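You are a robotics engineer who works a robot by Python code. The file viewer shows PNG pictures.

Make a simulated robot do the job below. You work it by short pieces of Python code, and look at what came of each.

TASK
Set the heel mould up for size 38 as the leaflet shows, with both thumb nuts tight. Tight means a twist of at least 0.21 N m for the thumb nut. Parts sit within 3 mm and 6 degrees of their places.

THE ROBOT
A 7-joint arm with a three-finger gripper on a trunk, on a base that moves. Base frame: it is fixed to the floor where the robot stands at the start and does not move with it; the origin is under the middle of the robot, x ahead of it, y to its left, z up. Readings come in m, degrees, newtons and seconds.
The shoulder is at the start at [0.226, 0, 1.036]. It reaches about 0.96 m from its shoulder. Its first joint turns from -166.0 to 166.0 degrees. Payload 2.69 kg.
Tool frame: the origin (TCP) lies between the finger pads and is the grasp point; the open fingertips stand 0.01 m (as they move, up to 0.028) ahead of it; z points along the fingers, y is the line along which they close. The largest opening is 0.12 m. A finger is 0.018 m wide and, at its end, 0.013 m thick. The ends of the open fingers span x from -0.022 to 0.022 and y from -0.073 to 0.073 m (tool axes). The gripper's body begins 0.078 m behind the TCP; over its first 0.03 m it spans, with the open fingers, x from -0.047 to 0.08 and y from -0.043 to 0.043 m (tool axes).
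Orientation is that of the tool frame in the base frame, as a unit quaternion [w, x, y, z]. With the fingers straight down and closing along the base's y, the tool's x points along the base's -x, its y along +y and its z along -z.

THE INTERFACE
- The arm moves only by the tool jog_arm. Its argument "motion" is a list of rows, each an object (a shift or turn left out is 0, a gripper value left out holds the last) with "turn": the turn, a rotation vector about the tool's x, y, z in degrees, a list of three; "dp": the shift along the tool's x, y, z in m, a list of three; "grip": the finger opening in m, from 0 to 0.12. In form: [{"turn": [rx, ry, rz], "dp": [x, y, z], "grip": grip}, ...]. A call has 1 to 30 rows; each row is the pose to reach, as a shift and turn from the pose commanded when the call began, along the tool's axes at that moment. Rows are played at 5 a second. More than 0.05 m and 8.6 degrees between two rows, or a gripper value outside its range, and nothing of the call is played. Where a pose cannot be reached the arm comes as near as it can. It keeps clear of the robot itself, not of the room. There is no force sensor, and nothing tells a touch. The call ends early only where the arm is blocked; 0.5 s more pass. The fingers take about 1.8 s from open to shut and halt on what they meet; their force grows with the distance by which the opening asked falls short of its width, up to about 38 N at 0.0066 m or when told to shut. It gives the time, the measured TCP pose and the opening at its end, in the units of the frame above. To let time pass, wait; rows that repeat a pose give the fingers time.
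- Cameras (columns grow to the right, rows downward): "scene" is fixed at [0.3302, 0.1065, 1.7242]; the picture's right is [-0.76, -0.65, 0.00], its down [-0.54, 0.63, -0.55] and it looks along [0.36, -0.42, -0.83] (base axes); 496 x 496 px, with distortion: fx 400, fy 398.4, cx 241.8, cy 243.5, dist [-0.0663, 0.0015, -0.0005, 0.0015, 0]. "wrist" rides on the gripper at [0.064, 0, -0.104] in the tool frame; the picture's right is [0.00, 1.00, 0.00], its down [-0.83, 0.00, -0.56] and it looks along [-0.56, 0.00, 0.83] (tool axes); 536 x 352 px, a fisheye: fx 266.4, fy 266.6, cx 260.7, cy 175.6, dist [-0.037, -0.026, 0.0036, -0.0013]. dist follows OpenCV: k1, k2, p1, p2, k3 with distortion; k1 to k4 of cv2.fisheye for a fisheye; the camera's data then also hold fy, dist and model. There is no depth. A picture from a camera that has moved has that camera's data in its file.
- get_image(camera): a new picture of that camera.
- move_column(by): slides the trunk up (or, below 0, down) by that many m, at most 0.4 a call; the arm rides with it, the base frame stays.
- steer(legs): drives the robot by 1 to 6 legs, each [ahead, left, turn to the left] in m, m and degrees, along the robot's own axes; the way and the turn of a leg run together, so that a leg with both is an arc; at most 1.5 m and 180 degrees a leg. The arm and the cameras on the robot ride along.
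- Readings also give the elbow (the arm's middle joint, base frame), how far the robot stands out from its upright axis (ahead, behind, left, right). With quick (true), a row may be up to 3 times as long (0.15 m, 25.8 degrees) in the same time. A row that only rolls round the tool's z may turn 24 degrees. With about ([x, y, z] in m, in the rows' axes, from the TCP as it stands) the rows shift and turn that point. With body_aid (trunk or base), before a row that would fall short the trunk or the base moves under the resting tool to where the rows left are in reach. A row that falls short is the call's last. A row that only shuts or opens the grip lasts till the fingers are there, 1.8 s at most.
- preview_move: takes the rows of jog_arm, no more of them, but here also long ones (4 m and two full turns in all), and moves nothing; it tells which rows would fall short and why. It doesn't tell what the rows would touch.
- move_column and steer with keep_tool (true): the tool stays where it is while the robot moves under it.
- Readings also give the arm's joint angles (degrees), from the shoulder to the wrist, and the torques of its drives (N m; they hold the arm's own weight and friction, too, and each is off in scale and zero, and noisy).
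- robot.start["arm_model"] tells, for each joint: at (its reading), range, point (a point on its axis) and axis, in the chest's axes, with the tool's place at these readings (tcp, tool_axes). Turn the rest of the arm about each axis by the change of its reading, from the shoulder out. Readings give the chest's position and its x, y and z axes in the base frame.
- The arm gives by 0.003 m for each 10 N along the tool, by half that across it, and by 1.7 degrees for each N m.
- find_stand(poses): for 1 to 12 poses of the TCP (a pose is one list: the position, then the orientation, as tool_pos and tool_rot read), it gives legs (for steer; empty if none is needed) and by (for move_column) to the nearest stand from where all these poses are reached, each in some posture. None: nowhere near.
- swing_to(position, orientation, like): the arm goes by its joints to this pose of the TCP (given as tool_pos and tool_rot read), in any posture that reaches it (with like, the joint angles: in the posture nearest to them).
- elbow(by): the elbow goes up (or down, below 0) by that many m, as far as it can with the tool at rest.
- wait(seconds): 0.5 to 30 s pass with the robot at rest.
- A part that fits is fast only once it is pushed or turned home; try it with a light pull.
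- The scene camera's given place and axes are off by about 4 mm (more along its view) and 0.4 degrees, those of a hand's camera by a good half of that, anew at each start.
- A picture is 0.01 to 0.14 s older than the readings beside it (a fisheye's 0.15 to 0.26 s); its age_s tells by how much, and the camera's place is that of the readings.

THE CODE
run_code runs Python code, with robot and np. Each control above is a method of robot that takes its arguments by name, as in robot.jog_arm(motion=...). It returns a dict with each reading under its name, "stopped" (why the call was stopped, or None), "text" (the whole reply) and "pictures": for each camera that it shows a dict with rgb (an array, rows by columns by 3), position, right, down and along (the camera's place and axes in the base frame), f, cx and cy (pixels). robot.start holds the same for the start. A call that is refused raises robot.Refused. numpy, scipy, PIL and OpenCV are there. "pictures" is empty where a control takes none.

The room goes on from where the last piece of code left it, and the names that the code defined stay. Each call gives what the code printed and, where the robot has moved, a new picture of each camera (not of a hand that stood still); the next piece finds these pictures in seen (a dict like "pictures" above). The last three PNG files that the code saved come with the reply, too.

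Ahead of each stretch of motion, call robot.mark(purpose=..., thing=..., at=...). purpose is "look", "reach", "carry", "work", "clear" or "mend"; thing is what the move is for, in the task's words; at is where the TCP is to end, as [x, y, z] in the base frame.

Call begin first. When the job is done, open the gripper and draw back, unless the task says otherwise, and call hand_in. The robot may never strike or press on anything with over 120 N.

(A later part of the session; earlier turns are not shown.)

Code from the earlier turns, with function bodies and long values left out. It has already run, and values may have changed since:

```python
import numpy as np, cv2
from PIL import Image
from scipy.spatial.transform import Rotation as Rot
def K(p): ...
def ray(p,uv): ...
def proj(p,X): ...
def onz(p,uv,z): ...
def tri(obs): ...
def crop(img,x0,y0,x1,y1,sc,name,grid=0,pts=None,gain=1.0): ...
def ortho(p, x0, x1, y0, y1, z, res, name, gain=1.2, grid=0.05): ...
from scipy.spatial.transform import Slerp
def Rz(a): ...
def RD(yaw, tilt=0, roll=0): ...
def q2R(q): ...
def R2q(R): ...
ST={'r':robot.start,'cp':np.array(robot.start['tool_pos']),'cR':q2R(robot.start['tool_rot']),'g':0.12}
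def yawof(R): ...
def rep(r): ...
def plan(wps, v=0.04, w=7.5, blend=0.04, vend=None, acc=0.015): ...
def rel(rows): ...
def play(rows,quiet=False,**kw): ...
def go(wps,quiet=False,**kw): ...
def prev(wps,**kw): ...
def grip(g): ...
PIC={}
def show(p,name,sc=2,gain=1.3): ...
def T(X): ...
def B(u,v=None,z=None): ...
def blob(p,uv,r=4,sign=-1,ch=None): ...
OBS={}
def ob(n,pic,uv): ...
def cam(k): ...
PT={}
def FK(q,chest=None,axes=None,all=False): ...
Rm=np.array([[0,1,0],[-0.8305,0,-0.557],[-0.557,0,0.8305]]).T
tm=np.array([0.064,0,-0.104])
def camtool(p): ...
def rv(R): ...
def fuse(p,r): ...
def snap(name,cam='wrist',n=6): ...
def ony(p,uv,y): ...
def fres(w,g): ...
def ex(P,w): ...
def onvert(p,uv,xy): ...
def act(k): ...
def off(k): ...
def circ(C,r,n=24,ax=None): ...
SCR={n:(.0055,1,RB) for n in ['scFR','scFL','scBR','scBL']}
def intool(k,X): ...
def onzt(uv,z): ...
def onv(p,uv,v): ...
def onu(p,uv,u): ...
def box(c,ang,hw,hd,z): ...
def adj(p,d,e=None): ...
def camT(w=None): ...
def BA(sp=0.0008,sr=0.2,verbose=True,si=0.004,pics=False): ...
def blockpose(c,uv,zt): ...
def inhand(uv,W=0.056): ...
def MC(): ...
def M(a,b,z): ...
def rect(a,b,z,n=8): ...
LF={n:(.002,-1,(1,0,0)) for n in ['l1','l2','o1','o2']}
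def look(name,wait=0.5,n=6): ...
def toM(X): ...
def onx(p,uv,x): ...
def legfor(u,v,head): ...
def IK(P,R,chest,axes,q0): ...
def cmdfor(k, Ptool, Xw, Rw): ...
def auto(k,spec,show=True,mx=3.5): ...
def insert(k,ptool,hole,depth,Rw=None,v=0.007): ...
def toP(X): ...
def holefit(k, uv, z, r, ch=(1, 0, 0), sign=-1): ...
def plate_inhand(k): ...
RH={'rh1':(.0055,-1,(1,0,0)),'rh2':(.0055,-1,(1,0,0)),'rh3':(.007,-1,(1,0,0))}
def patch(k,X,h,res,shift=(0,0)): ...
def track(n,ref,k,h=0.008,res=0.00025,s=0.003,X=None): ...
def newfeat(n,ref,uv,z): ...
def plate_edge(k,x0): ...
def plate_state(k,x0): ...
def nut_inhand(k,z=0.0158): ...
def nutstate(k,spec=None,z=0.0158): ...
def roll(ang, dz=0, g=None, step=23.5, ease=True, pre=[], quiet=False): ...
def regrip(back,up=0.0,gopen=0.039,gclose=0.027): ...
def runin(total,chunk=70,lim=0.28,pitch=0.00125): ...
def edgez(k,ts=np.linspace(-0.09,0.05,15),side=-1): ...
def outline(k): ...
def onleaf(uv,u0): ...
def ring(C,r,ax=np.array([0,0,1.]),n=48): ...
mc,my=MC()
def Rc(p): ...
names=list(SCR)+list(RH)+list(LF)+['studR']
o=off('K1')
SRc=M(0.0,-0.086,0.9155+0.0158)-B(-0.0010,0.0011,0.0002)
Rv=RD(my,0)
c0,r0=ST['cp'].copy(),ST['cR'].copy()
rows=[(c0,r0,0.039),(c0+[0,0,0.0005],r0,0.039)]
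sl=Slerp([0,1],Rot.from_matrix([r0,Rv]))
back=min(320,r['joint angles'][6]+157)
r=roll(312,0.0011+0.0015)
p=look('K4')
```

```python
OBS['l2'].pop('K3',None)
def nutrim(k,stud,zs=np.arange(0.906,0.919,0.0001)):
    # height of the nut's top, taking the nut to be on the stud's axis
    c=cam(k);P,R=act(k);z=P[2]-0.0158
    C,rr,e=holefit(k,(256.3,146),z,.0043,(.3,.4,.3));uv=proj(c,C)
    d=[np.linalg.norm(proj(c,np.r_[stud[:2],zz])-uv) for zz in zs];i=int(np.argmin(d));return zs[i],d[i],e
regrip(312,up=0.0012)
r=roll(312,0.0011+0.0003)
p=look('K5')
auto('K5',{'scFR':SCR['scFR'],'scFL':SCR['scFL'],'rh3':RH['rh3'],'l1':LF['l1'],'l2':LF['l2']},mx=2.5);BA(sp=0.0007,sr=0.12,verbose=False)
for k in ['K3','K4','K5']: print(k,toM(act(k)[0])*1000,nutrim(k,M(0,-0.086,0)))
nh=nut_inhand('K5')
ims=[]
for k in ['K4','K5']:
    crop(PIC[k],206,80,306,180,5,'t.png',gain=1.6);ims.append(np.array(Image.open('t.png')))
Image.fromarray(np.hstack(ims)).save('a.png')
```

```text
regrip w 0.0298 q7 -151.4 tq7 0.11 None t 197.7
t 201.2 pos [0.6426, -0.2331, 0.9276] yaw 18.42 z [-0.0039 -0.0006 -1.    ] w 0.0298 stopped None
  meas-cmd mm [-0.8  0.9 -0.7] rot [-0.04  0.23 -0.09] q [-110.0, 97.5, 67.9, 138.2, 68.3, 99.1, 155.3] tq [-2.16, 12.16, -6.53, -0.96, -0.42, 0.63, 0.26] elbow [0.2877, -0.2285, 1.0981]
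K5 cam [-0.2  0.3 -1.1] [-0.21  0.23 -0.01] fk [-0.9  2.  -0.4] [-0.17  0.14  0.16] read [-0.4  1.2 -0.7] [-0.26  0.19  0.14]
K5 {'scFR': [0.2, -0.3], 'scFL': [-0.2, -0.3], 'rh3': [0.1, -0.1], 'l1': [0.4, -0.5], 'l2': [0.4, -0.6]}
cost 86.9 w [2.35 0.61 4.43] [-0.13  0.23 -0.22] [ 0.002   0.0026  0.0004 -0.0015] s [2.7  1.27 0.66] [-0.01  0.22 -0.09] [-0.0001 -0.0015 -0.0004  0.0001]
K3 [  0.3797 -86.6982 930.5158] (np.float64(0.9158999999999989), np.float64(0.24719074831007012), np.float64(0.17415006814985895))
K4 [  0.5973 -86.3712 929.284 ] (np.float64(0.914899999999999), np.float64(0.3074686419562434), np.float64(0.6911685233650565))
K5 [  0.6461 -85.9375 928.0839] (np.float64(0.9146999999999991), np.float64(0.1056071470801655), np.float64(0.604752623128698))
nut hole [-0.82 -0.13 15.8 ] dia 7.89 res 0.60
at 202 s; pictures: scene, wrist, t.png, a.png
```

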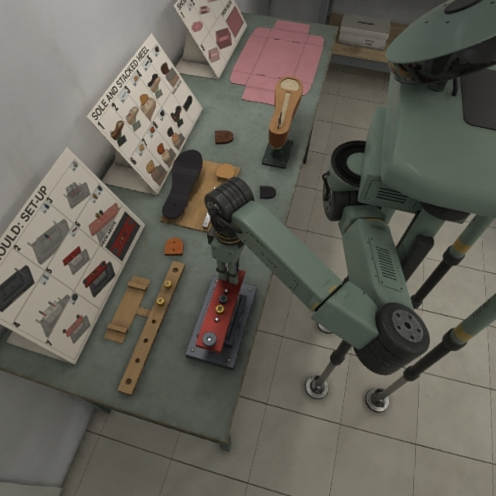

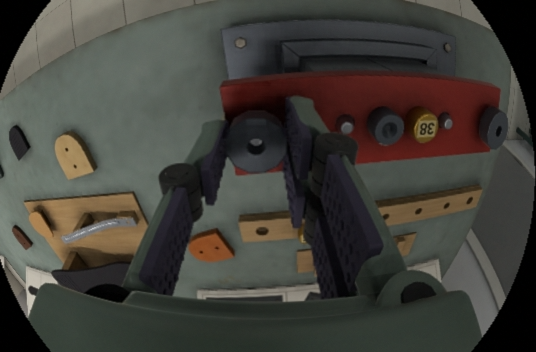

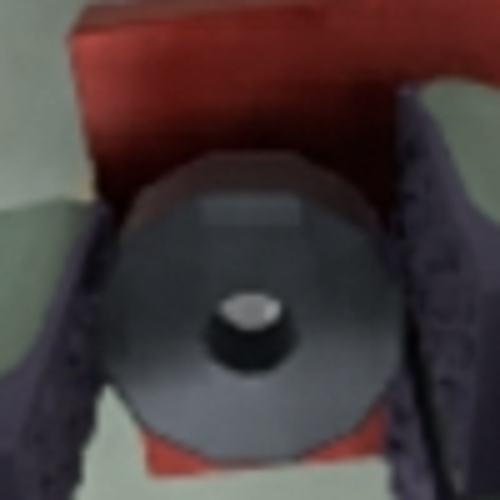

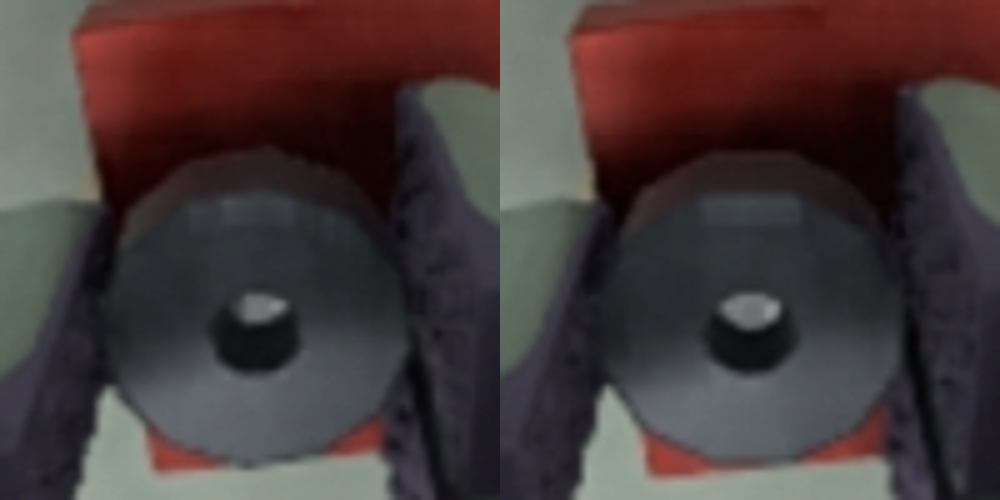

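```python
for i in range(2):
    regrip(312)
    r=roll(312,0.0011)
    if r['joint torques'][6]>0.4: break
p=look('K6')
auto('K6',{'scFR':SCR['scFR'],'scFL':SCR['scFL'],'rh3':RH['rh3'],'l1':LF['l1'],'l2':LF['l2']},mx=2.5);BA(sp=0.0007,sr=0.12,verbose=False)
print(toM(act('K6')[0])*1000)
ims=[]
for k in ['K5','K6']:
    crop(PIC[k],206,80,306,180,5,'t.png',gain=1.6);ims.append(np.array(Image.open('t.png')))
Image.fromarray(np.hstack(ims)).save('a.png')
for k in ['K4','K5','K6']: print(k,edgez(k,np.linspace(-0.02,0.09,9),1),edgez(k,np.linspace(-0.1,0.09,9),-1))
```

```text
regrip w 0.03 q7 -151.3 tq7 0.12 None t 206.4
t 209.8 pos [0.6426, -0.2339, 0.9274] yaw 18.64 z [-0.0082  0.0007 -1.    ] w 0.03 stopped None
  meas-cmd mm [-0.8  0.1  0.2] rot [-0.19  0.43 -0.31] q [-108.9, 94.8, 67.3, 138.4, 69.5, 101.5, 153.9] tq [-1.76, 12.36, -7.4, -1.86, 0.32, 0.24, 0.22] elbow [0.2897, -0.222, 1.0817]
regrip w 0.0302 q7 -151.5 tq7 0.14 None t 215.1
t 218.6 pos [0.6422, -0.2334, 0.9263] yaw 18.19 z [-0.0043  0.0013 -1.    ] w 0.0302 stopped None
  meas-cmd mm [-1.2  0.6  0.2] rot [-0.15  0.21  0.14] q [-109.2, 95.1, 67.4, 138.5, 69.5, 101.0, 154.6] tq [-1.54, 12.28, -7.17, -2.34, -0.05, 0.53, 0.19] elbow [0.2927, -0.2246, 1.0807]
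K6 cam [-0.4  0.4 -0.8] [-0.21  0.26 -0.18] fk [0.3 0.1 0. ] [-0.19  0.16  0.1 ] read [-0.8  1.   0.2] [-0.26  0.19  0.03]
K6 {'scFR': [-0.3, 0.2], 'scFL': [-0.2, -0.0], 'rh3': [-0.0, 0.3], 'l1': [0.2, -0.1], 'l2': [-0.0, 0.1]}
cost 87.4 w [2.36 0.62 4.41] [-0.12  0.23 -0.22] [ 0.002   0.0026  0.0004 -0.0015] s [2.72 1.23 0.63] [-0.01  0.22 -0.09] [-0.0001 -0.0015 -0.0004  0.0001]
[  0.5537 -86.2676 926.0963]
K4 [28.15 28.06 27.99 27.9  28.12 27.98 27.74 27.73 27.57] [-28.07 -30.63 -30.68 -29.59 -29.21 -28.95 -29.3  -29.92 -29.51]
K5 [28.17 28.04 27.93 28.2  27.77 27.8  27.83 27.86 27.69] [-27.93 -30.62 -30.45 -29.7  -29.   -29.14 -29.52 -29.55 -29.59]
K6 [28.1  28.25 28.01 27.92 27.92 28.   27.97 27.91 27.78] [-27.72 -30.68 -30.26 -29.77 -29.05 -29.15 -29.69 -29.74 -29.48]
at 219 s; pictures: scene, wrist, t.png, a.png
```

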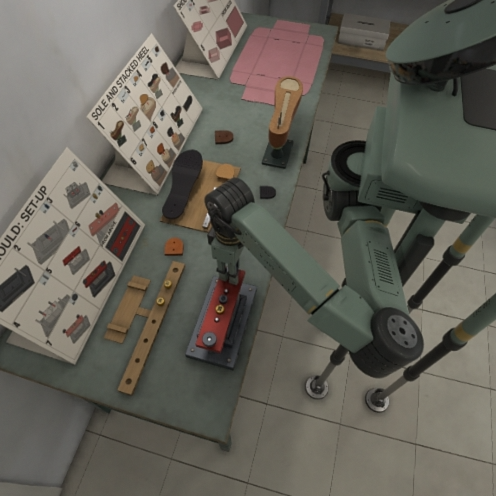

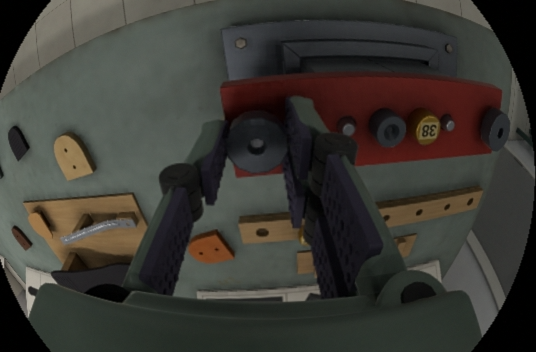

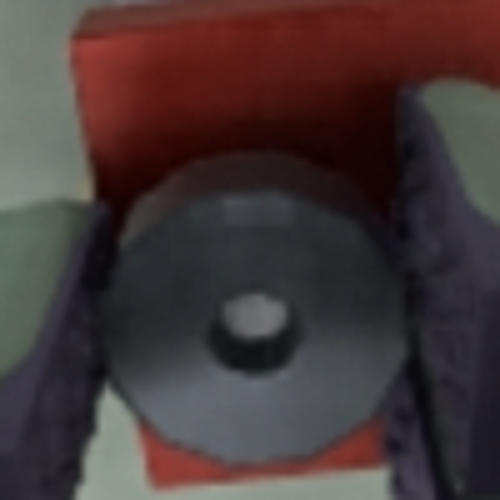

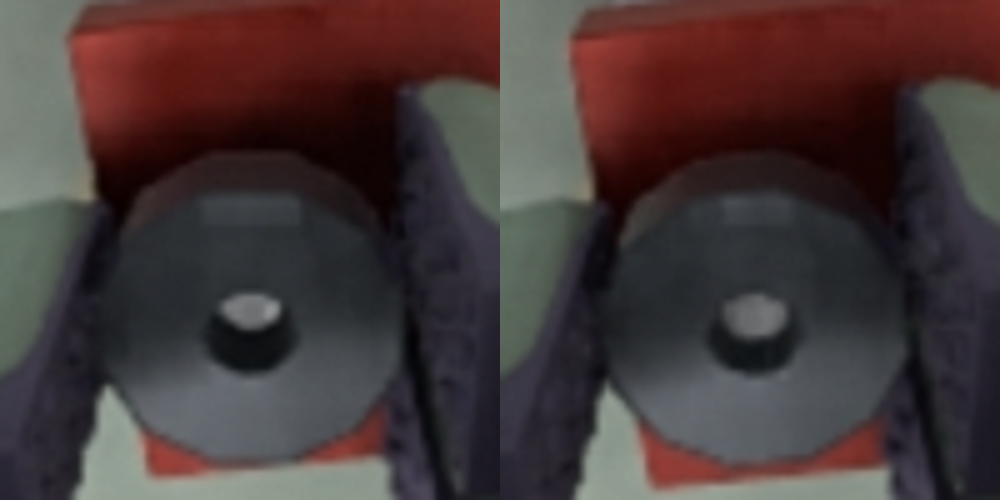

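```python
regrip(300,gclose=0.0255)
d=runin(130,chunk=130,lim=0.34)
if ST['r']['joint torques'][6]<0.34: d+=runin(120,chunk=24,lim=0.34)
print(d)
p=look('K7');print(ST['r']['joint torques'])
crop(p,0,0,536,352,2,'a.png',grid=50,gain=1.3)
```

```text
regrip w 0.0299 q7 -140.4 tq7 0.12 None t 223.8
130 q7 -14.7 tq7 0.22 w 0.0299 err [ 0.14 -0.33 -0.05] dz 0.3 t 225.5 None
24 q7 8.9 tq7 0.19 w 0.0299 err [ 0.16 -0.49 -0.38] dz 0.2 t 226.2 None
48 q7 33.7 tq7 0.15 w 0.0299 err [-0.12 -0.32 -0.15] dz 0.5 t 226.9 None
72 q7 57.4 tq7 0.26 w 0.0299 err [-0.14 -0.45 -0.33] dz 0.5 t 227.6 None
96 q7 81.3 tq7 0.24 w 0.0299 err [-0.16 -0.17 -0.59] dz -0.2 t 228.3 None
120 q7 105.1 tq7 0.35 w 0.0299 err [-0.58  0.44 -0.39] dz -2.0 t 229.0 None
250
K7 cam [-1.1  1.6  0.2] [-0.47  0.34 -0.69] fk [-1.4 -0.1  0.2] [-0.47  0.29 -0.43] read [-1.7  1.2 -2. ] [-0.58  0.44 -0.32]
[-1.31, 12.46, -6.27, -2.65, 0.19, 0.16, 0.1]
at 230 s; pictures: scene, wrist, a.png
```

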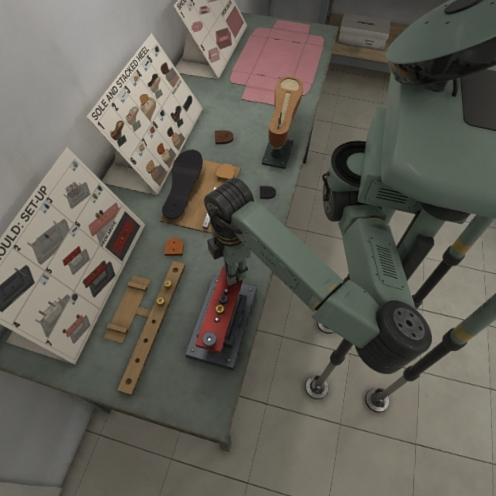

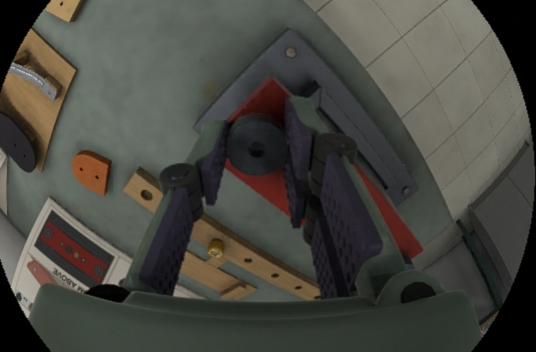

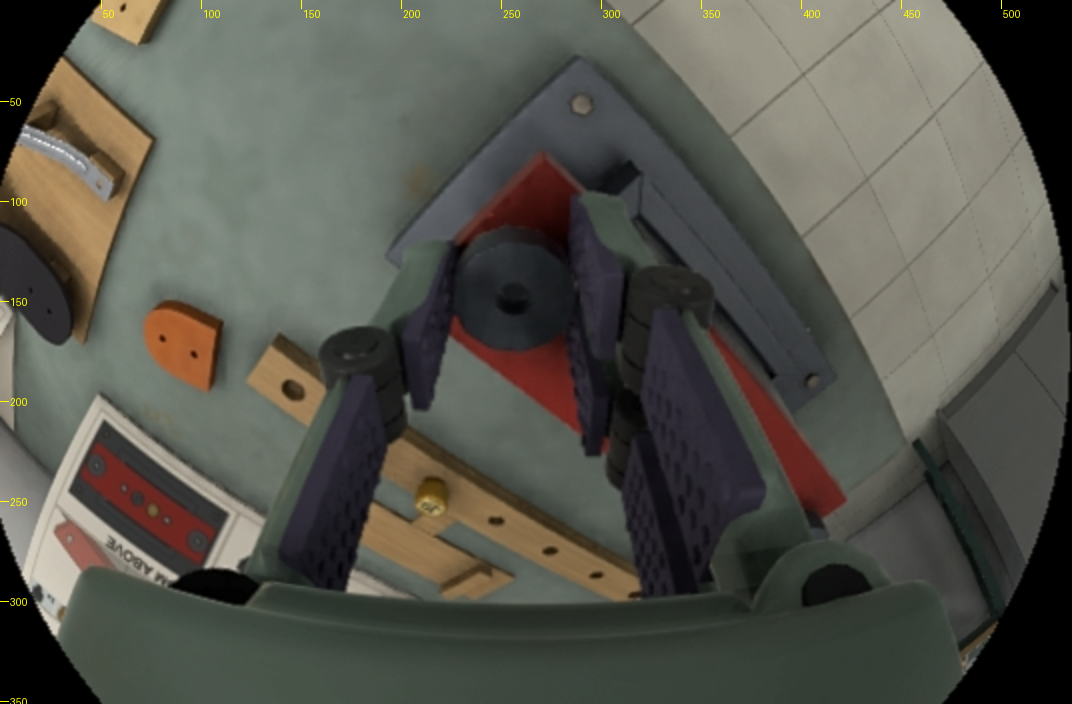

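```python
g=robot.get_image(camera='wrist');print([k for k in g if k!='pictures'],g['text'][:400])
g=robot.preview_move(motion=[{'dp':[0,0,0]}]);print([k for k in g if k!='pictures'],g['text'][:300])
```

```text
['stopped', 'text', 'taken'] taken
['stopped', 'text', 'every row is in reach'] every row is in reach
at 230 s; pictures: scene, wrist
```

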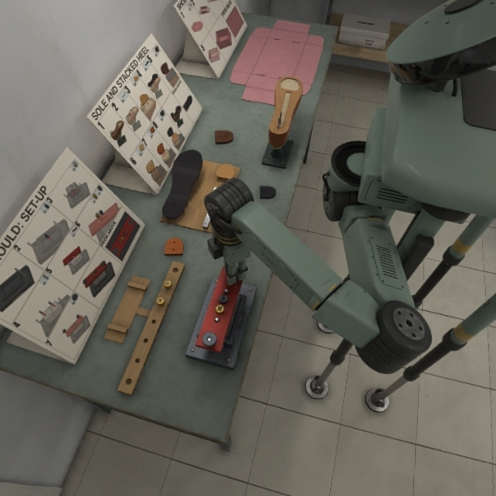

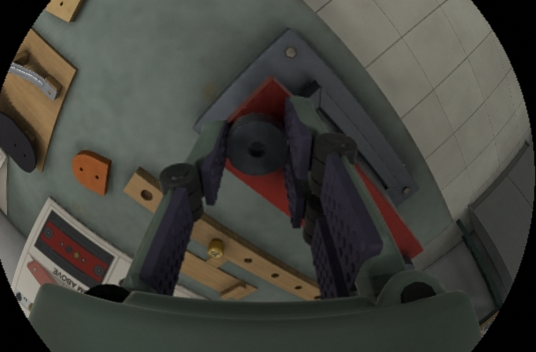

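```python
d=runin(50,chunk=25,lim=0.45)
p=look('K8');print(ST['r']['joint torques'])
auto('K8',{'scFR':SCR['scFR'],'scFL':SCR['scFL'],'rh3':RH['rh3'],'l1':LF['l1'],'l2':LF['l2']},mx=2.5);BA(sp=0.0007,sr=0.12,verbose=False)
print(toM(act('K8')[0])*1000)
for k in ['K6','K8']: print(k,edgez(k,np.linspace(-0.02,0.09,9),1))
ims=[]
for k in ['K6','K8']:
    crop(PIC[k],206,60,526,190,3.5,'t.png',gain=1.6);ims.append(np.array(Image.open('t.png')))
Image.fromarray(np.vstack(ims)).save('a.png')
```

```text
25 q7 130.3 tq7 0.37 w 0.0299 err [-0.02  0.36 -0.46] dz 0.9 t 230.5 None
50 q7 153.4 tq7 0.42 w 0.0299 err [-0.07  0.45 -0.67] dz 0.8 t 231.3 None
K8 cam [-0.9  2.3 -0.6] [-0.06  0.55 -0.73] fk [-1.3  1.5  0.7] [-0.    0.49 -0.45] read [-1.9  1.2  0.8] [ 0.02  0.58 -0.43]
[-0.67, 12.57, -6.74, -1.47, -0.08, 0.04, 0.31]
K8 {'scFR': [0.2, 0.1], 'scFL': [0.6, 0.2], 'rh3': [0.2, 0.4], 'l1': [-0.2, 0.2], 'l2': [-0.1, 0.2]}
cost 88.0 w [2.36 0.62 4.42] [-0.12  0.22 -0.22] [ 0.002   0.0026  0.0004 -0.0014] s [2.7  1.22 0.64] [-0.01  0.22 -0.09] [-0.0001 -0.0015 -0.0004  0.0001]
[ -0.4991 -85.6832 924.9287]
K6 [28.2  28.26 28.02 27.89 27.89 28.01 27.84 27.83 27.84]
K8 [27.92 28.23 27.99 28.15 27.94 28.06 28.01 27.99 27.81]
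at 232 s; pictures: scene, wrist, t.png, a.png
```

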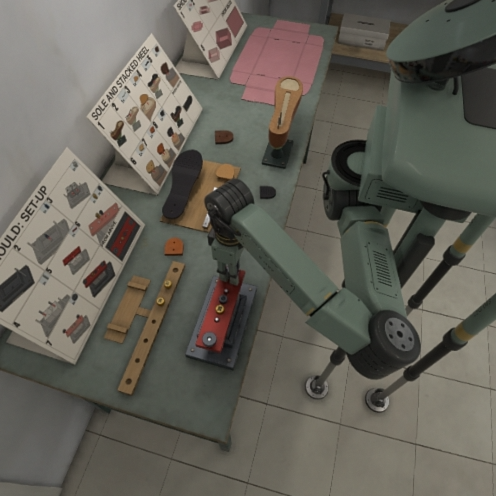

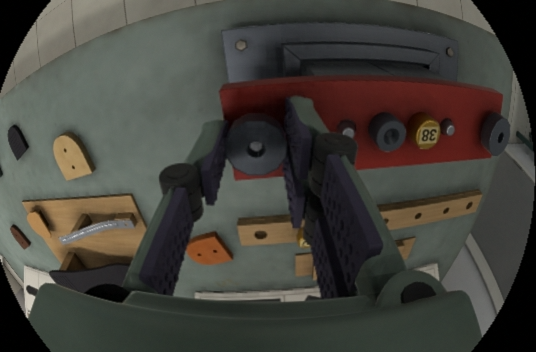

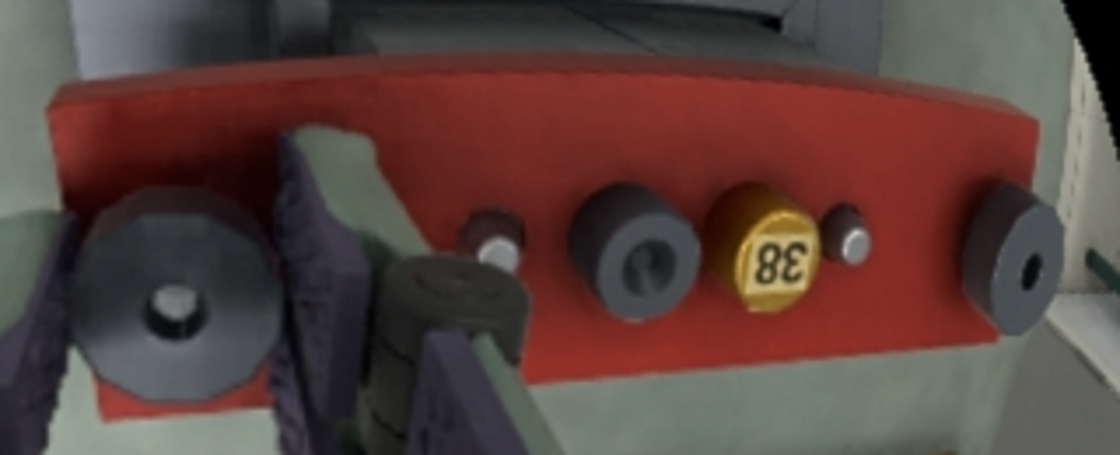

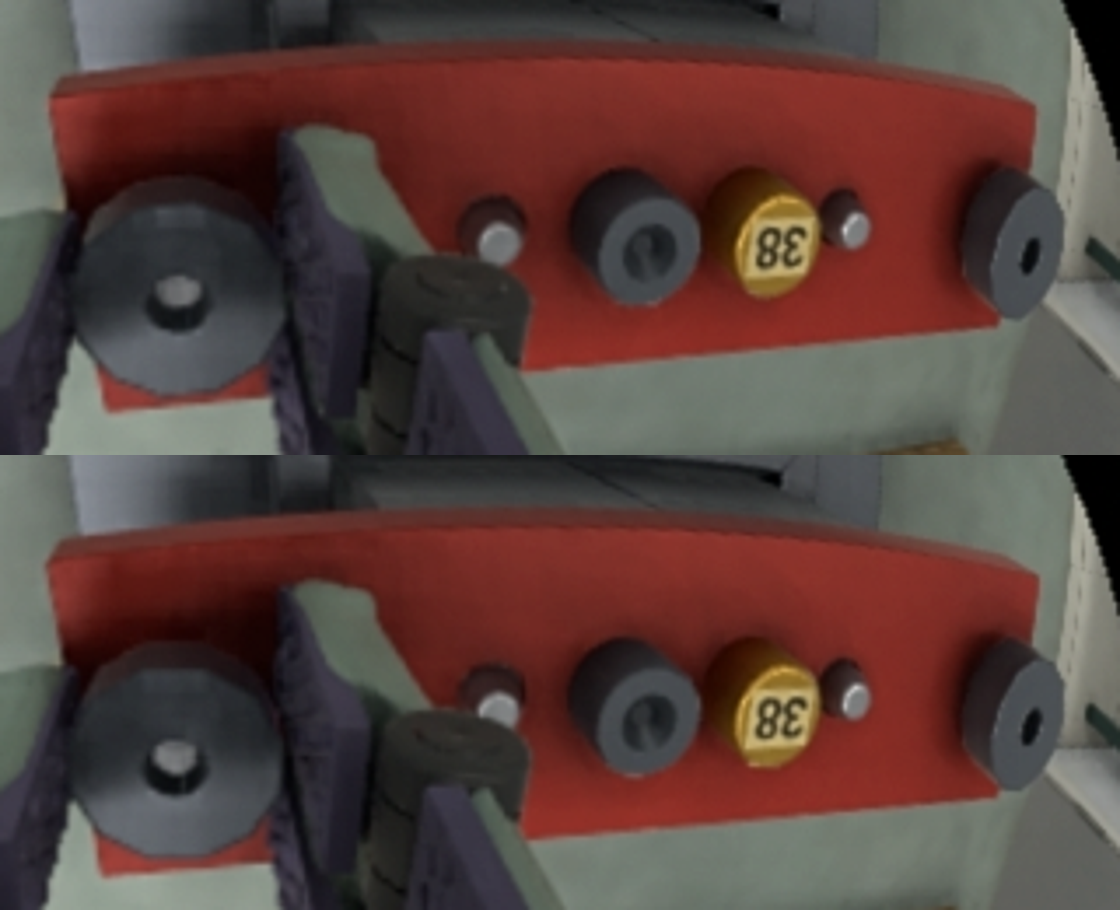

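```python
regrip(120,gclose=0.025)
d=runin(80,chunk=20,lim=0.56,pitch=0.0006)
p=look('K9');print(ST['r']['joint torques'])
ims=[]
for k in ['K8','K9']:
    crop(PIC[k],206,90,306,190,5,'t.png',gain=1.8);ims.append(np.array(Image.open('t.png')))
Image.fromarray(np.hstack(ims)).save('t.png')
```

```text
regrip w 0.0299 q7 39.5 tq7 -0.02 None t 235.1
20 q7 57.2 tq7 0.5 w 0.0299 err [-0.27 -0.24 -0.74] dz 0.6 t 235.8 None
40 q7 75.6 tq7 0.63 w 0.0299 err [-0.31 -0.19 -0.91] dz 0.6 t 236.5 None
K9 cam [-0.9  0.1  0.6] [-0.28 -0.14 -0.81] fk [-2.   0.7 -0.9] [-0.27 -0.17 -0.64] read [-0.2  0.6  0.6] [-0.31 -0.19 -0.59]
[-1.54, 12.5, -7.08, -2.57, 0.24, 0.23, 0.44]
at 237 s; pictures: scene, wrist, t.png
```

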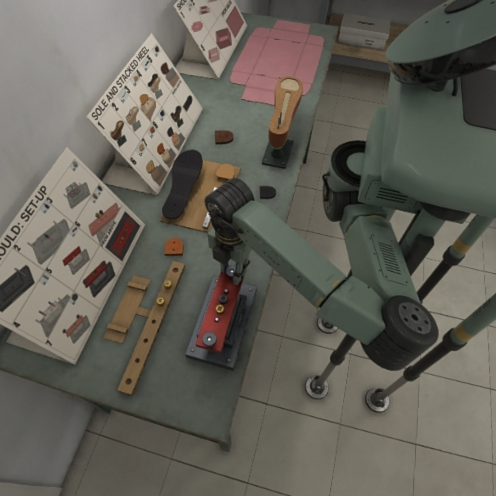

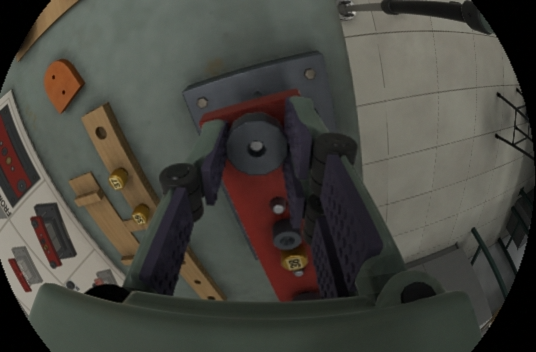

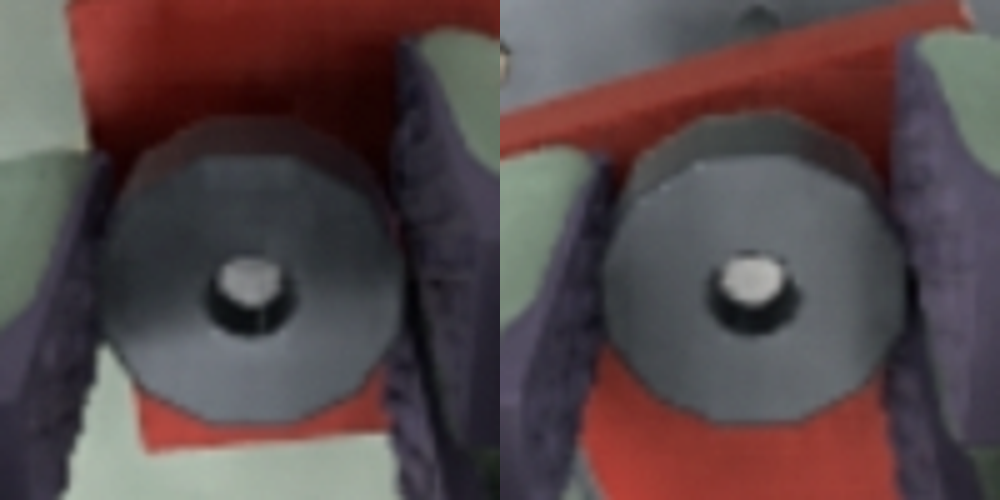

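```python
d=runin(15,chunk=15,lim=0.56,pitch=0.0006)
print('yaw',yawof(ST['cR'])-my,ST['r']['joint angles'])
SLc=M(0.0,0.086,0.9101+0.0158)-B(-0.0010,0.0011,0.0002)
print(T(SLc),toM(PT['studL'])*1000)
y0=yawof(ST['cR'])
for k in ['H8','H9','H10']:
    print(k,T(PIC[k]['src']['cmd'][0]),yawof(PIC[k]['src']['cmd'][1])-my,toM(act(k)[0])*1000,T(off(k))*1000)
```

```text
15 q7 90.1 tq7 0.22 w 0.0299 err [-0.26 -0.23 -0.35] dz 0.6 t 237.5 None
yaw 58.40000000000002 [-110.4, 97.9, 68.6, 138.6, 68.8, 98.1, 90.1]
[ 0.4795 -0.3195  0.9257] [ -0.0356  86.042  906.4538]
H8 [ 0.4797 -0.3188  0.9277] 17.996628237167712 [ -0.5876  85.8372 928.1011] [-1.7821  0.2987  0.3989]
H9 [ 0.4797 -0.3188  0.9266] 17.99662823716772 [ -0.1776  85.651  926.3142] [-1.3753  0.1056 -0.2769]
H10 [ 0.4797 -0.3188  0.9263] 17.996628237167712 [  0.1903  85.7893 925.8153] [-1.0051  0.2377 -0.4425]
at 238 s; pictures: scene, wrist
```

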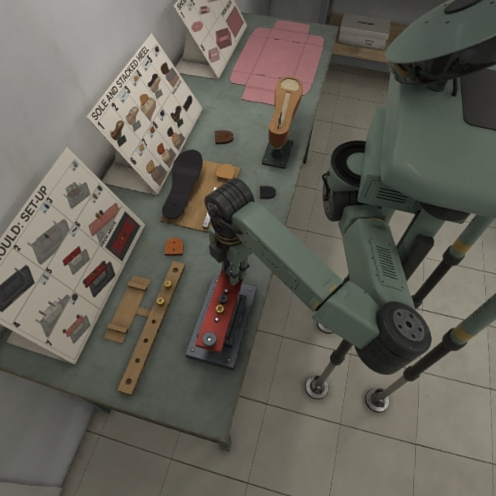

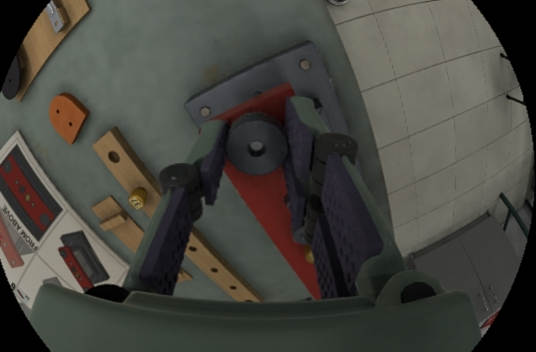

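```python
p=look('K10');print(ST['r']['joint torques'],ST['r']['width'])
ims=[]
for k in ['K8','K9','K10']:
    crop(PIC[k],211,100,301,190,5,'t.png',gain=1.8);ims.append(np.array(Image.open('t.png')))
Image.fromarray(np.hstack(ims)).save('t.png')
s=snap('S_K10','scene')
crop(s,170,250,270,380,7,'a.png',gain=1.5)
```

```text
K10 cam [-0.5  0.4 -1.3] [-0.36 -0.09 -0.52] fk [-1.5  1.1 -0.7] [-0.3  -0.23 -0.32] read [0.3 0.9 0.6] [-0.26 -0.23 -0.35]
[-1.28, 12.89, -6.87, -2.24, -0.57, 0.47, 0.34] 0.0299
at 238 s; pictures: scene, wrist, t.png, a.png
```

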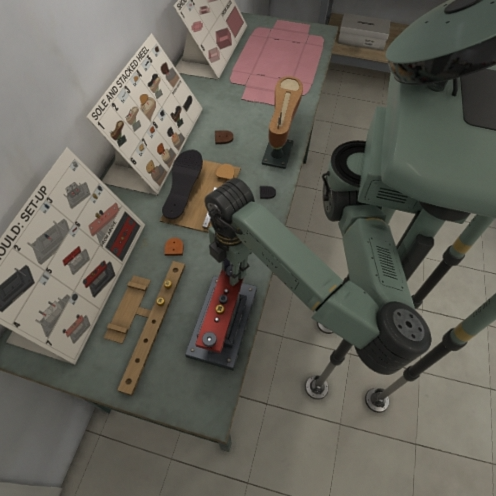

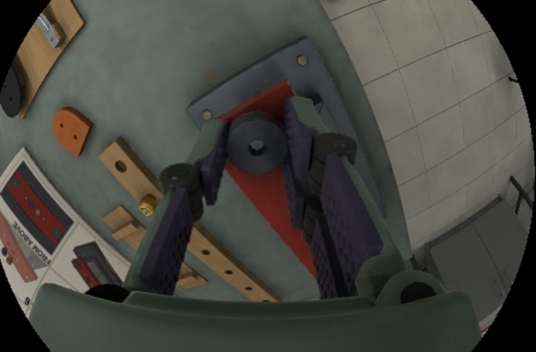

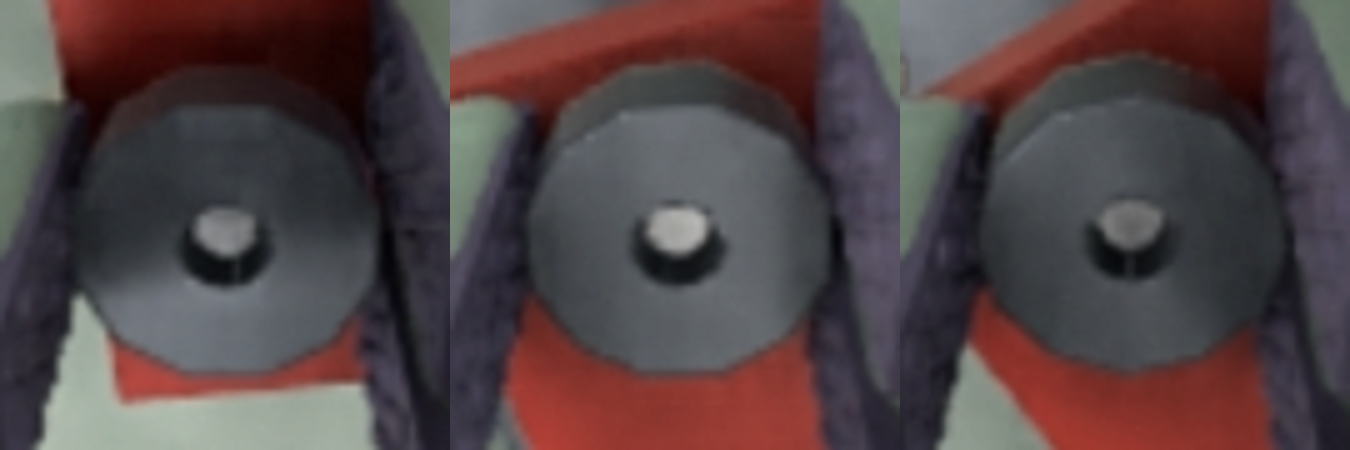

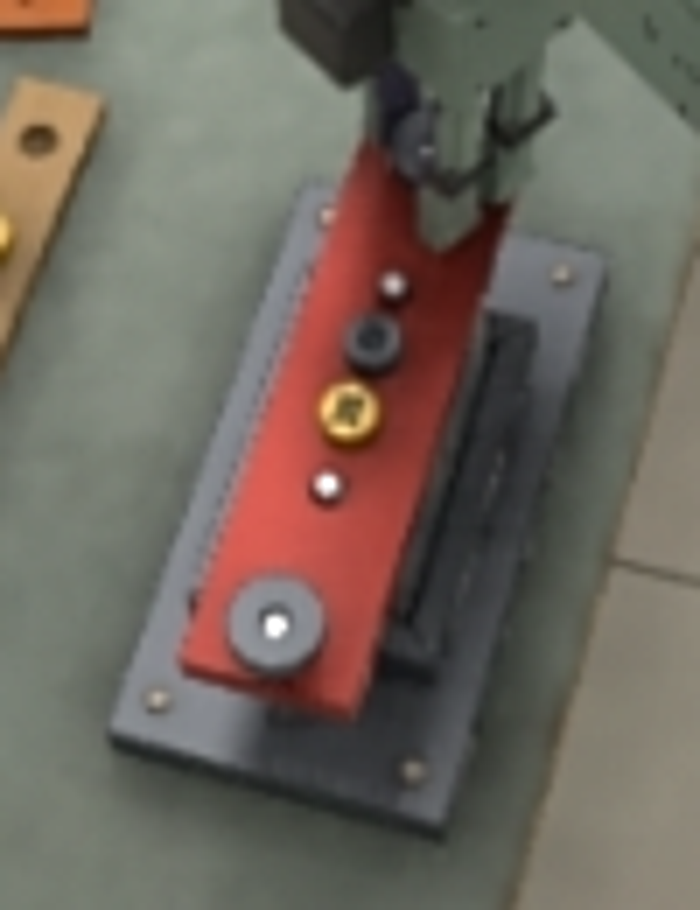

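```python
def phase(k,z=0.0158):
    # turn of the 12 facets in the hand (deg, mod 30) from the rim's outline
    PIC['_t']=dict(PIC[k]);q=PIC['_t'];q['position']=tm.copy();q['right'],q['down'],q['along']=Rm.T;c=cam('_t')
    g=PIC[k]['rgb'].astype(np.float32);aa=np.radians(np.r_[np.arange(-55,56,2.),np.arange(125,236,2.)]);rr=np.linspace(0.0125,0.018,56);E=[]
    for a in aa:
        u=proj(c,np.c_[rr*np.cos(a)-0.0007,rr*np.sin(a)+0.0002,rr*0+z]).astype(np.float32)
        v=cv2.remap(g,u[None,:,0],u[None,:,1],cv2.INTER_CUBIC)[0];d=np.linalg.norm(np.gradient(v,axis=0),axis=1);i=d.argmax();m=d*(d>.6*d[i])*(abs(np.arange(56)-i)<10);E.append((m*rr).sum()/m.sum())
    E=np.array(E)*1000;out=[]
    for s in (aa<1.5,aa>1.5):
        A=np.c_[np.ones(s.sum()),np.cos(aa[s]),np.sin(aa[s]),np.cos(12*aa[s]),np.sin(12*aa[s])];x=np.linalg.lstsq(A,E[s],rcond=None)[0]
        out.append((round(np.degrees(np.arctan2(x[4],x[3]))/12%30,1),round(np.hypot(x[3],x[4]),2)))
    return out
for k in ['K4','K5','K6','K7','K8','K9','K10']: print(k,phase(k))
r=play([(ST['cp'],ST['cR'],0.020)],quiet=True);print(r['width'],r['joint torques'][6],r['time'])
d=runin(45,chunk=15,lim=0.9,pitch=0.0004)
p=look('K11');print(ST['r']['joint torques'],ST['r']['width'],phase('K11'))
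ims=[]
for k in ['K9','K10','K11']:
    crop(PIC[k],211,100,301,190,5,'t.png',gain=1.8);ims.append(np.array(Image.open('t.png')))
Image.fromarray(np.hstack(ims)).save('t.png')
```

```text
K4 [(np.float64(24.9), np.float64(0.37)), (np.float64(29.5), np.float64(0.23))]
K5 [(np.float64(17.1), np.float64(0.41)), (np.float64(22.7), np.float64(0.67))]
K6 [(np.float64(23.3), np.float64(0.37)), (np.float64(11.0), np.float64(0.57))]
K7 [(np.float64(27.9), np.float64(0.23)), (np.float64(2.3), np.float64(0.03))]
K8 [(np.float64(26.6), np.float64(0.34)), (np.float64(19.3), np.float64(0.27))]
K9 [(np.float64(28.7), np.float64(0.05)), (np.float64(10.4), np.float64(0.2))]
K10 [(np.float64(4.3), np.float64(0.16)), (np.float64(3.0), np.float64(0.28))]
0.0299 0.02 238.6
15 q7 105.0 tq7 0.55 w 0.0299 err [-0.22  0.13 -0.89] dz -0.2 t 239.2 None
30 q7 119.6 tq7 0.65 w 0.0299 err [-0.21  0.41 -1.18] dz -0.1 t 239.8 None
45 q7 135.4 tq7 0.5 w 0.0299 err [-0.3   0.5  -0.93] dz -0.3 t 240.5 None
K11 cam [-2.2  0.6 -1.1] [-0.47  0.49 -1.03] fk [-1.1  0.9  0.5] [-0.39  0.51 -0.87] read [-1.3  0.7 -0.3] [-0.4   0.47 -0.72]
[0.04, 12.33, -7.78, -2.85, 0.65, -0.34, 0.51] 0.0299 [(np.float64(23.8), np.float64(0.32)), (np.float64(14.3), np.float64(0.15))]
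at 241 s; pictures: scene, wrist, t.png
```

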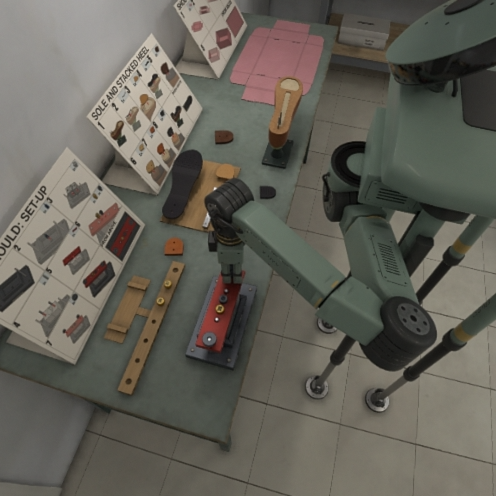

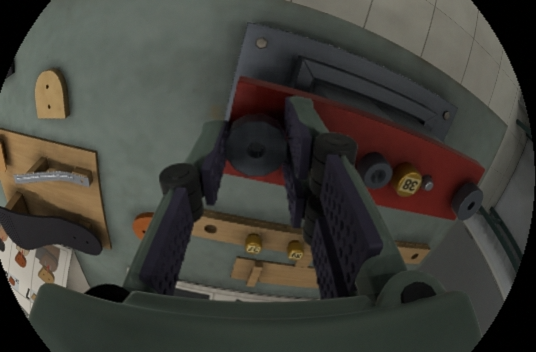

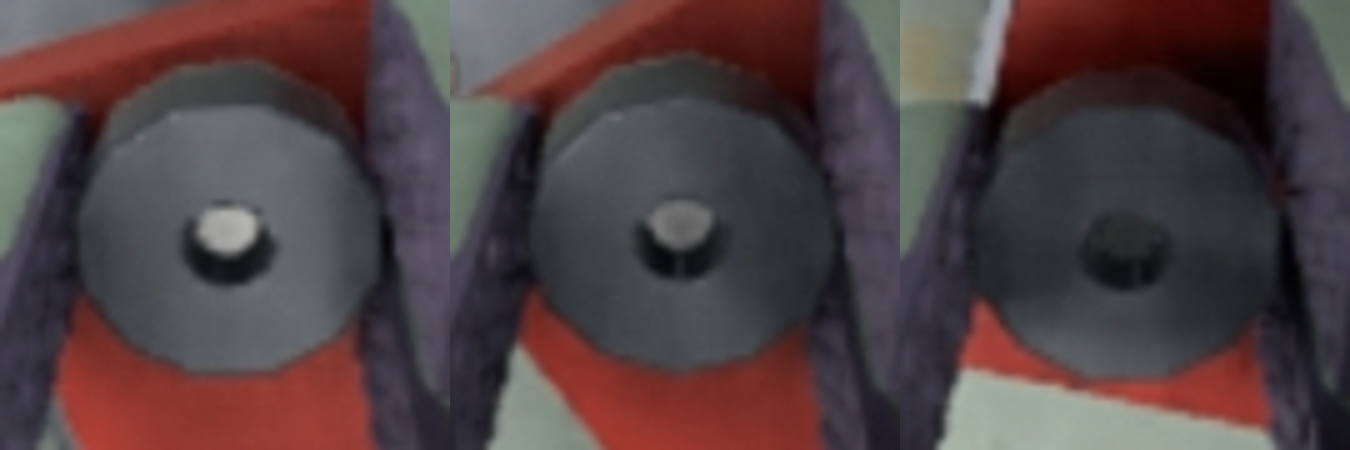

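```python
def relz(rows):
    m=rel(rows);a=np.degrees(np.unwrap(np.radians([0]+[x['turn'][2] for x in m])))[1:]
    for x,ai in zip(m,a): x['turn']=[0.,0.,float(ai)]
    return m
y0=yawof(ST['cR']);y1=my+228;c0=ST['cp'].copy();SLc=B(0.4797,-0.3188,0.9260)
print(y0-my,T(c0),ST['cR'][:,2])
up=np.array([0,0,0.036])
yy=lambda f:RD(y0+(y1-y0)*f,0)
wps=[(c0+up,yy(0.1),0.042,0.02),(c0+(SLc-c0)*0.5+up*1.15,yy(0.5),0.042),(SLc+up,yy(0.92),0.042),(SLc,yy(1.0),0.040,0.014)]
g0=ST['g'];ST['g']=0.042;rows=plan(wps,w=8.4,blend=0.015,acc=0.02);ST['g']=g0
print(len(rows))
for x in rows: print(toM(x[0]).round(4),round(yawof(x[1])-my,1),round(x[2],4))
```

```text
13.400000000000013 [ 0.4766 -0.4915  0.9249] [ 0.  0. -1.]
27
[ 0.001  -0.0871  0.9324] 17.8 0.042
[ 0.001  -0.0871  0.9455] 25.6 0.042
[ 0.001  -0.0841  0.9566] 34.0 0.042
[ 0.001  -0.0786  0.9606] 42.4 0.042
[ 0.001  -0.0711  0.962 ] 50.8 0.042
[ 0.001  -0.0627  0.9626] 59.1 0.042
[ 0.001  -0.0543  0.9632] 67.5 0.042
[ 0.0011 -0.0459  0.9638] 75.9 0.042
[ 0.0011 -0.0374  0.9643] 84.3 0.042
[ 0.0011 -0.029   0.9649] 92.6 0.042
[ 0.0011 -0.0206  0.9655] 101.0 0.042
[ 0.0011 -0.0122  0.966 ] 109.4 0.042
[ 0.0011 -0.0037  0.9664] 117.7 0.042
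[0.0011 0.0044 0.9664] 126.1 0.042
[0.0011 0.0125 0.9661] 134.5 0.042
[0.0011 0.0205 0.9657] 142.9 0.042
[0.0011 0.0285 0.9652] 151.2 0.042
[0.0011 0.0365 0.9648] -200.4 0.042
[0.0012 0.0445 0.9643] -192.0 0.042
[0.0012 0.0526 0.9639] -183.6 0.042
[0.0012 0.0606 0.9634] -175.3 0.042
[0.0012 0.0686 0.963 ] -166.9 0.042
[0.0012 0.076  0.9619] -158.5 0.042
[0.0012 0.0814 0.9589] -150.1 0.042
[0.0012 0.0856 0.9473] -142.2 0.0412
[0.0012 0.0856 0.9337] -135.7 0.0404
[0.0012 0.0856 0.926 ] -132.0 0.04
at 241 s; pictures: none, as the robot has not moved
```

```python
robot.mark(purpose='clear',thing='thumb nut',at=[float(x) for x in c0+up])
r=play([(ST['cp'],ST['cR'],0.042)],quiet=True);print(r['width'],r['time'])
m=relz(rows);pv=robot.preview_move(motion=m)['text'];print(pv)
if 'every row' in pv and r['width']>0.038:
    robot.mark(purpose='reach',thing='thumb nut',at=[float(x) for x in SLc])
    r=robot.jog_arm(motion=m);ST['cp'],ST['cR'],ST['g']=rows[-1][0].copy(),rows[-1][1].copy(),rows[-1][2];rep(r)
    p=look('L1');nh=nut_inhand('L1')
    crop(p,0,0,536,352,2,'a.png',grid=50,gain=1.3)
```

```text
0.0414 241.6
every row is in reach
t 247.7 pos [0.5698, -0.0781, 0.9263] yaw -106.99 z [-0.0048 -0.0036 -1.    ] w 0.0408 stopped None
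  meas-cmd mm [-1.  -0.9  0.3] rot [ 0.2  -0.28 -0.08] q [-118.4, 109.9, 83.1, 115.2, 69.1, 87.9, -45.6] tq [-1.39, 15.13, -9.24, -2.08, 0.05, 0.22, 0.23] elbow [0.2664, -0.2735, 1.1642]
L1 cam [-0.5 -2.2 -1.2] [ 0.34 -0.14 -0.21] fk [-2.5  1.1 -1.3] [ 0.24 -0.26 -0.1 ] read [-1.2 -0.3  0.4] [ 0.2  -0.28 -0.08]
nut hole [-0.27 -0.45 15.8 ] dia 8.83 res 0.10
at 248 s; pictures: scene, wrist, a.png
```

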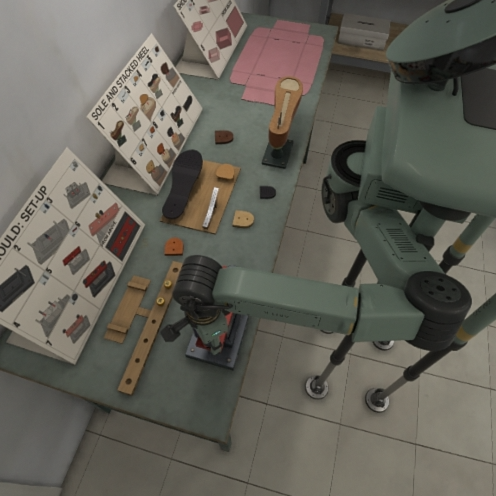

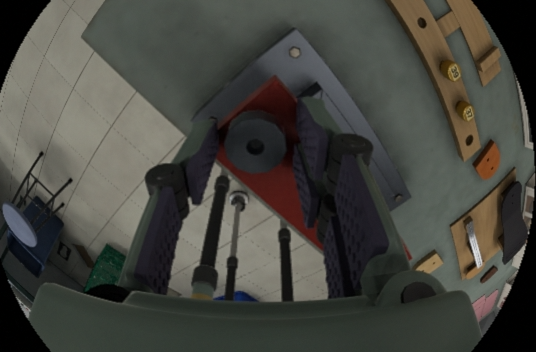

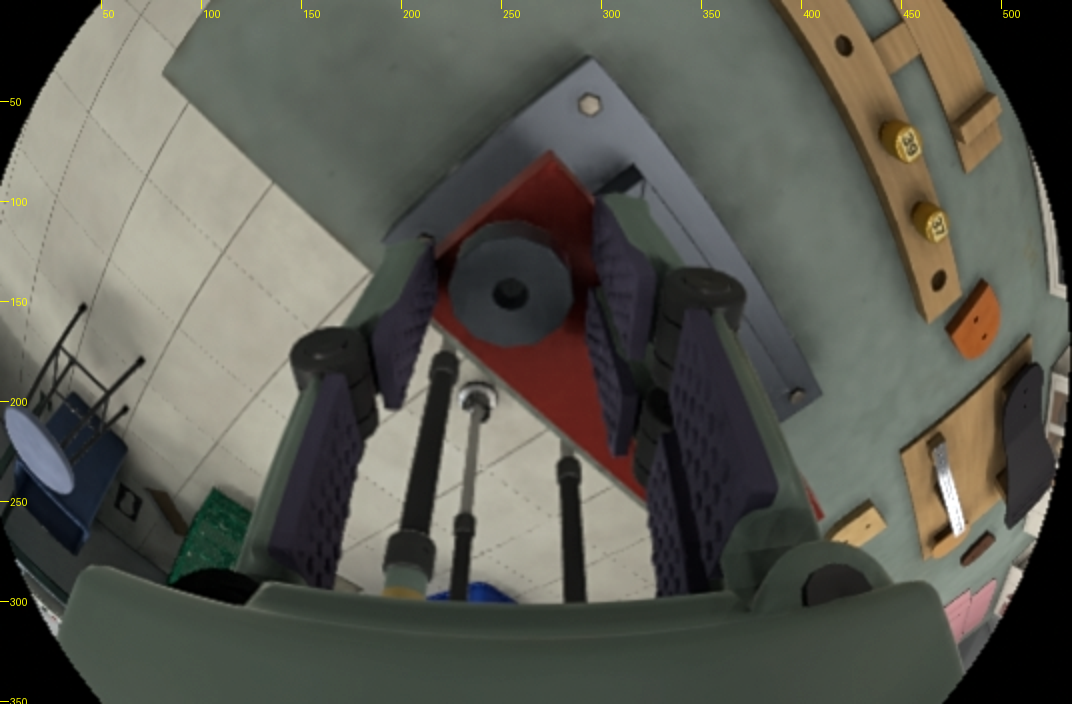

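```python
robot.mark(purpose='work',thing='thumb nut',at=[float(x) for x in SLc])
r=play([(ST['cp'],ST['cR'],0.020)],quiet=True);print(r['width'],r['joint torques'][6],r['time'])
hi=0;done=0
while done<168 and hi<2:
    r=roll(24,0.00005,ease=False,quiet=True);done+=24
    e=np.degrees(Rot.from_matrix(ST['cR'].T@q2R(r['tool_rot'])).as_rotvec())
    print(done,'q7',r['joint angles'][6],'tq7',r['joint torques'][6],'w',r['width'],'err',e.round(2),r['stopped'])
    if r['joint torques'][6]>=0.5: hi+=1
    if r['stopped'] or r['joint torques'][6]>0.9: break
p=look('L2');print(ST['r']['joint torques'],ST['r']['width'])
ims=[]
for k in ['L1','L2']:
    crop(PIC[k],211,100,301,190,5,'t.png',gain=1.8);ims.append(np.array(Image.open('t.png')))
Image.fromarray(np.hstack(ims)).save('t.png')
```

```text
0.0298 0.07 249.2
24 q7 -23.1 tq7 0.4 w 0.0298 err [ 0.35 -0.22 -0.61] None
48 q7 0.3 tq7 0.5 w 0.0298 err [ 0.16 -0.2  -0.61] None
72 q7 23.5 tq7 0.45 w 0.0298 err [-0.11 -0.12 -0.45] None
96 q7 46.6 tq7 0.58 w 0.0298 err [-0.09  0.14 -0.92] None
L2 cam [-1.6  0.  -1.6] [-0.02  0.09 -0.75] fk [-2.2  0.8 -1.5] [-0.1   0.04 -0.5 ] read [-0.5  0.8 -0.9] [-0.11  0.02 -0.59]
[-2.26, 15.36, -8.39, -2.1, 0.29, 1.24, 0.37] 0.0298
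at 253 s; pictures: scene, wrist, t.png
```

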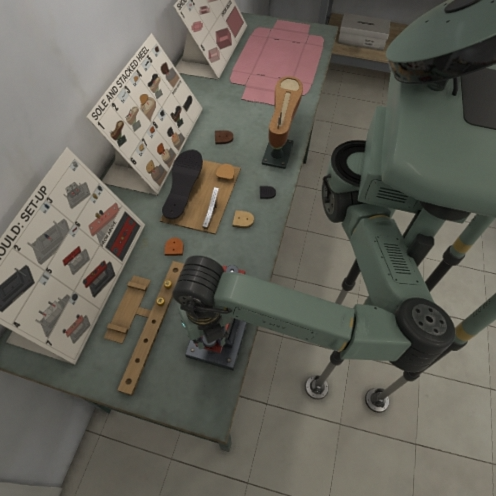

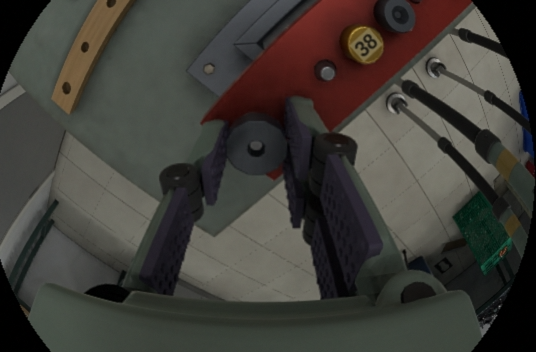

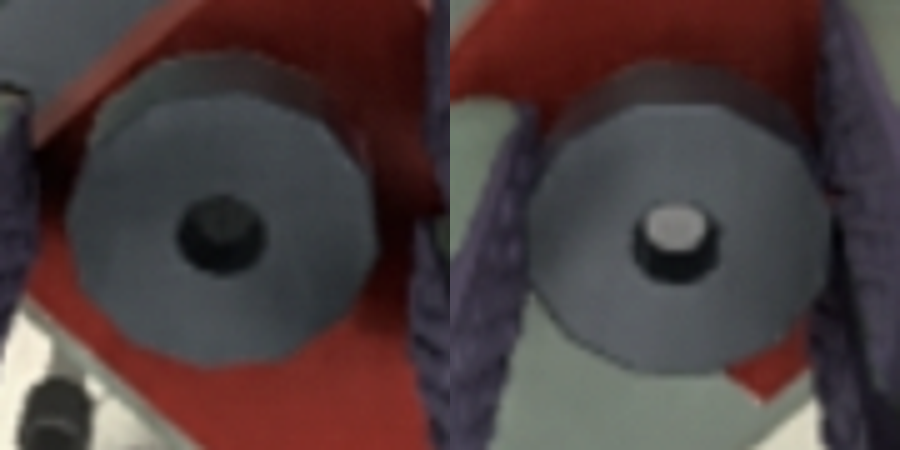

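```python
for i in range(3):
    r=roll(16,0.00001,ease=False,quiet=True)
    e=np.degrees(Rot.from_matrix(ST['cR'].T@q2R(r['tool_rot'])).as_rotvec())
    print('q7',r['joint angles'][6],'tq7',r['joint torques'][6],'w',r['width'],'err',e.round(2),r['stopped'])
    if r['stopped'] or r['joint torques'][6]>0.85: break
p=look('L3');print(ST['r']['joint torques'],ST['r']['width'])
ims=[]
for k in ['L2','L3']:
    crop(PIC[k],211,100,301,190,5,'t.png',gain=1.8);ims.append(np.array(Image.open('t.png')))
Image.fromarray(np.hstack(ims)).save('t.png')
crop(p,0,0,536,352,2,'a.png',grid=50,gain=1.3)
```

```text
q7 62.8 tq7 0.57 w 0.0298 err [ 0.04  0.11 -0.9 ] None
q7 78.4 tq7 0.62 w 0.0298 err [-0.05  0.15 -0.81] None
q7 93.9 tq7 0.7 w 0.0298 err [ 0.04  0.25 -1.18] None
L3 cam [-0.5  0.3 -1.9] [ 0.    0.21 -0.67] fk [-0.3  0.3 -0.1] [-0.04  0.16 -0.33] read [-0.7  0.8 -1. ] [-0.03  0.16 -0.45]
[-1.81, 15.85, -8.86, -1.69, 0.7, 0.78, 0.33] 0.0298
at 255 s; pictures: scene, wrist, t.png, a.png
```

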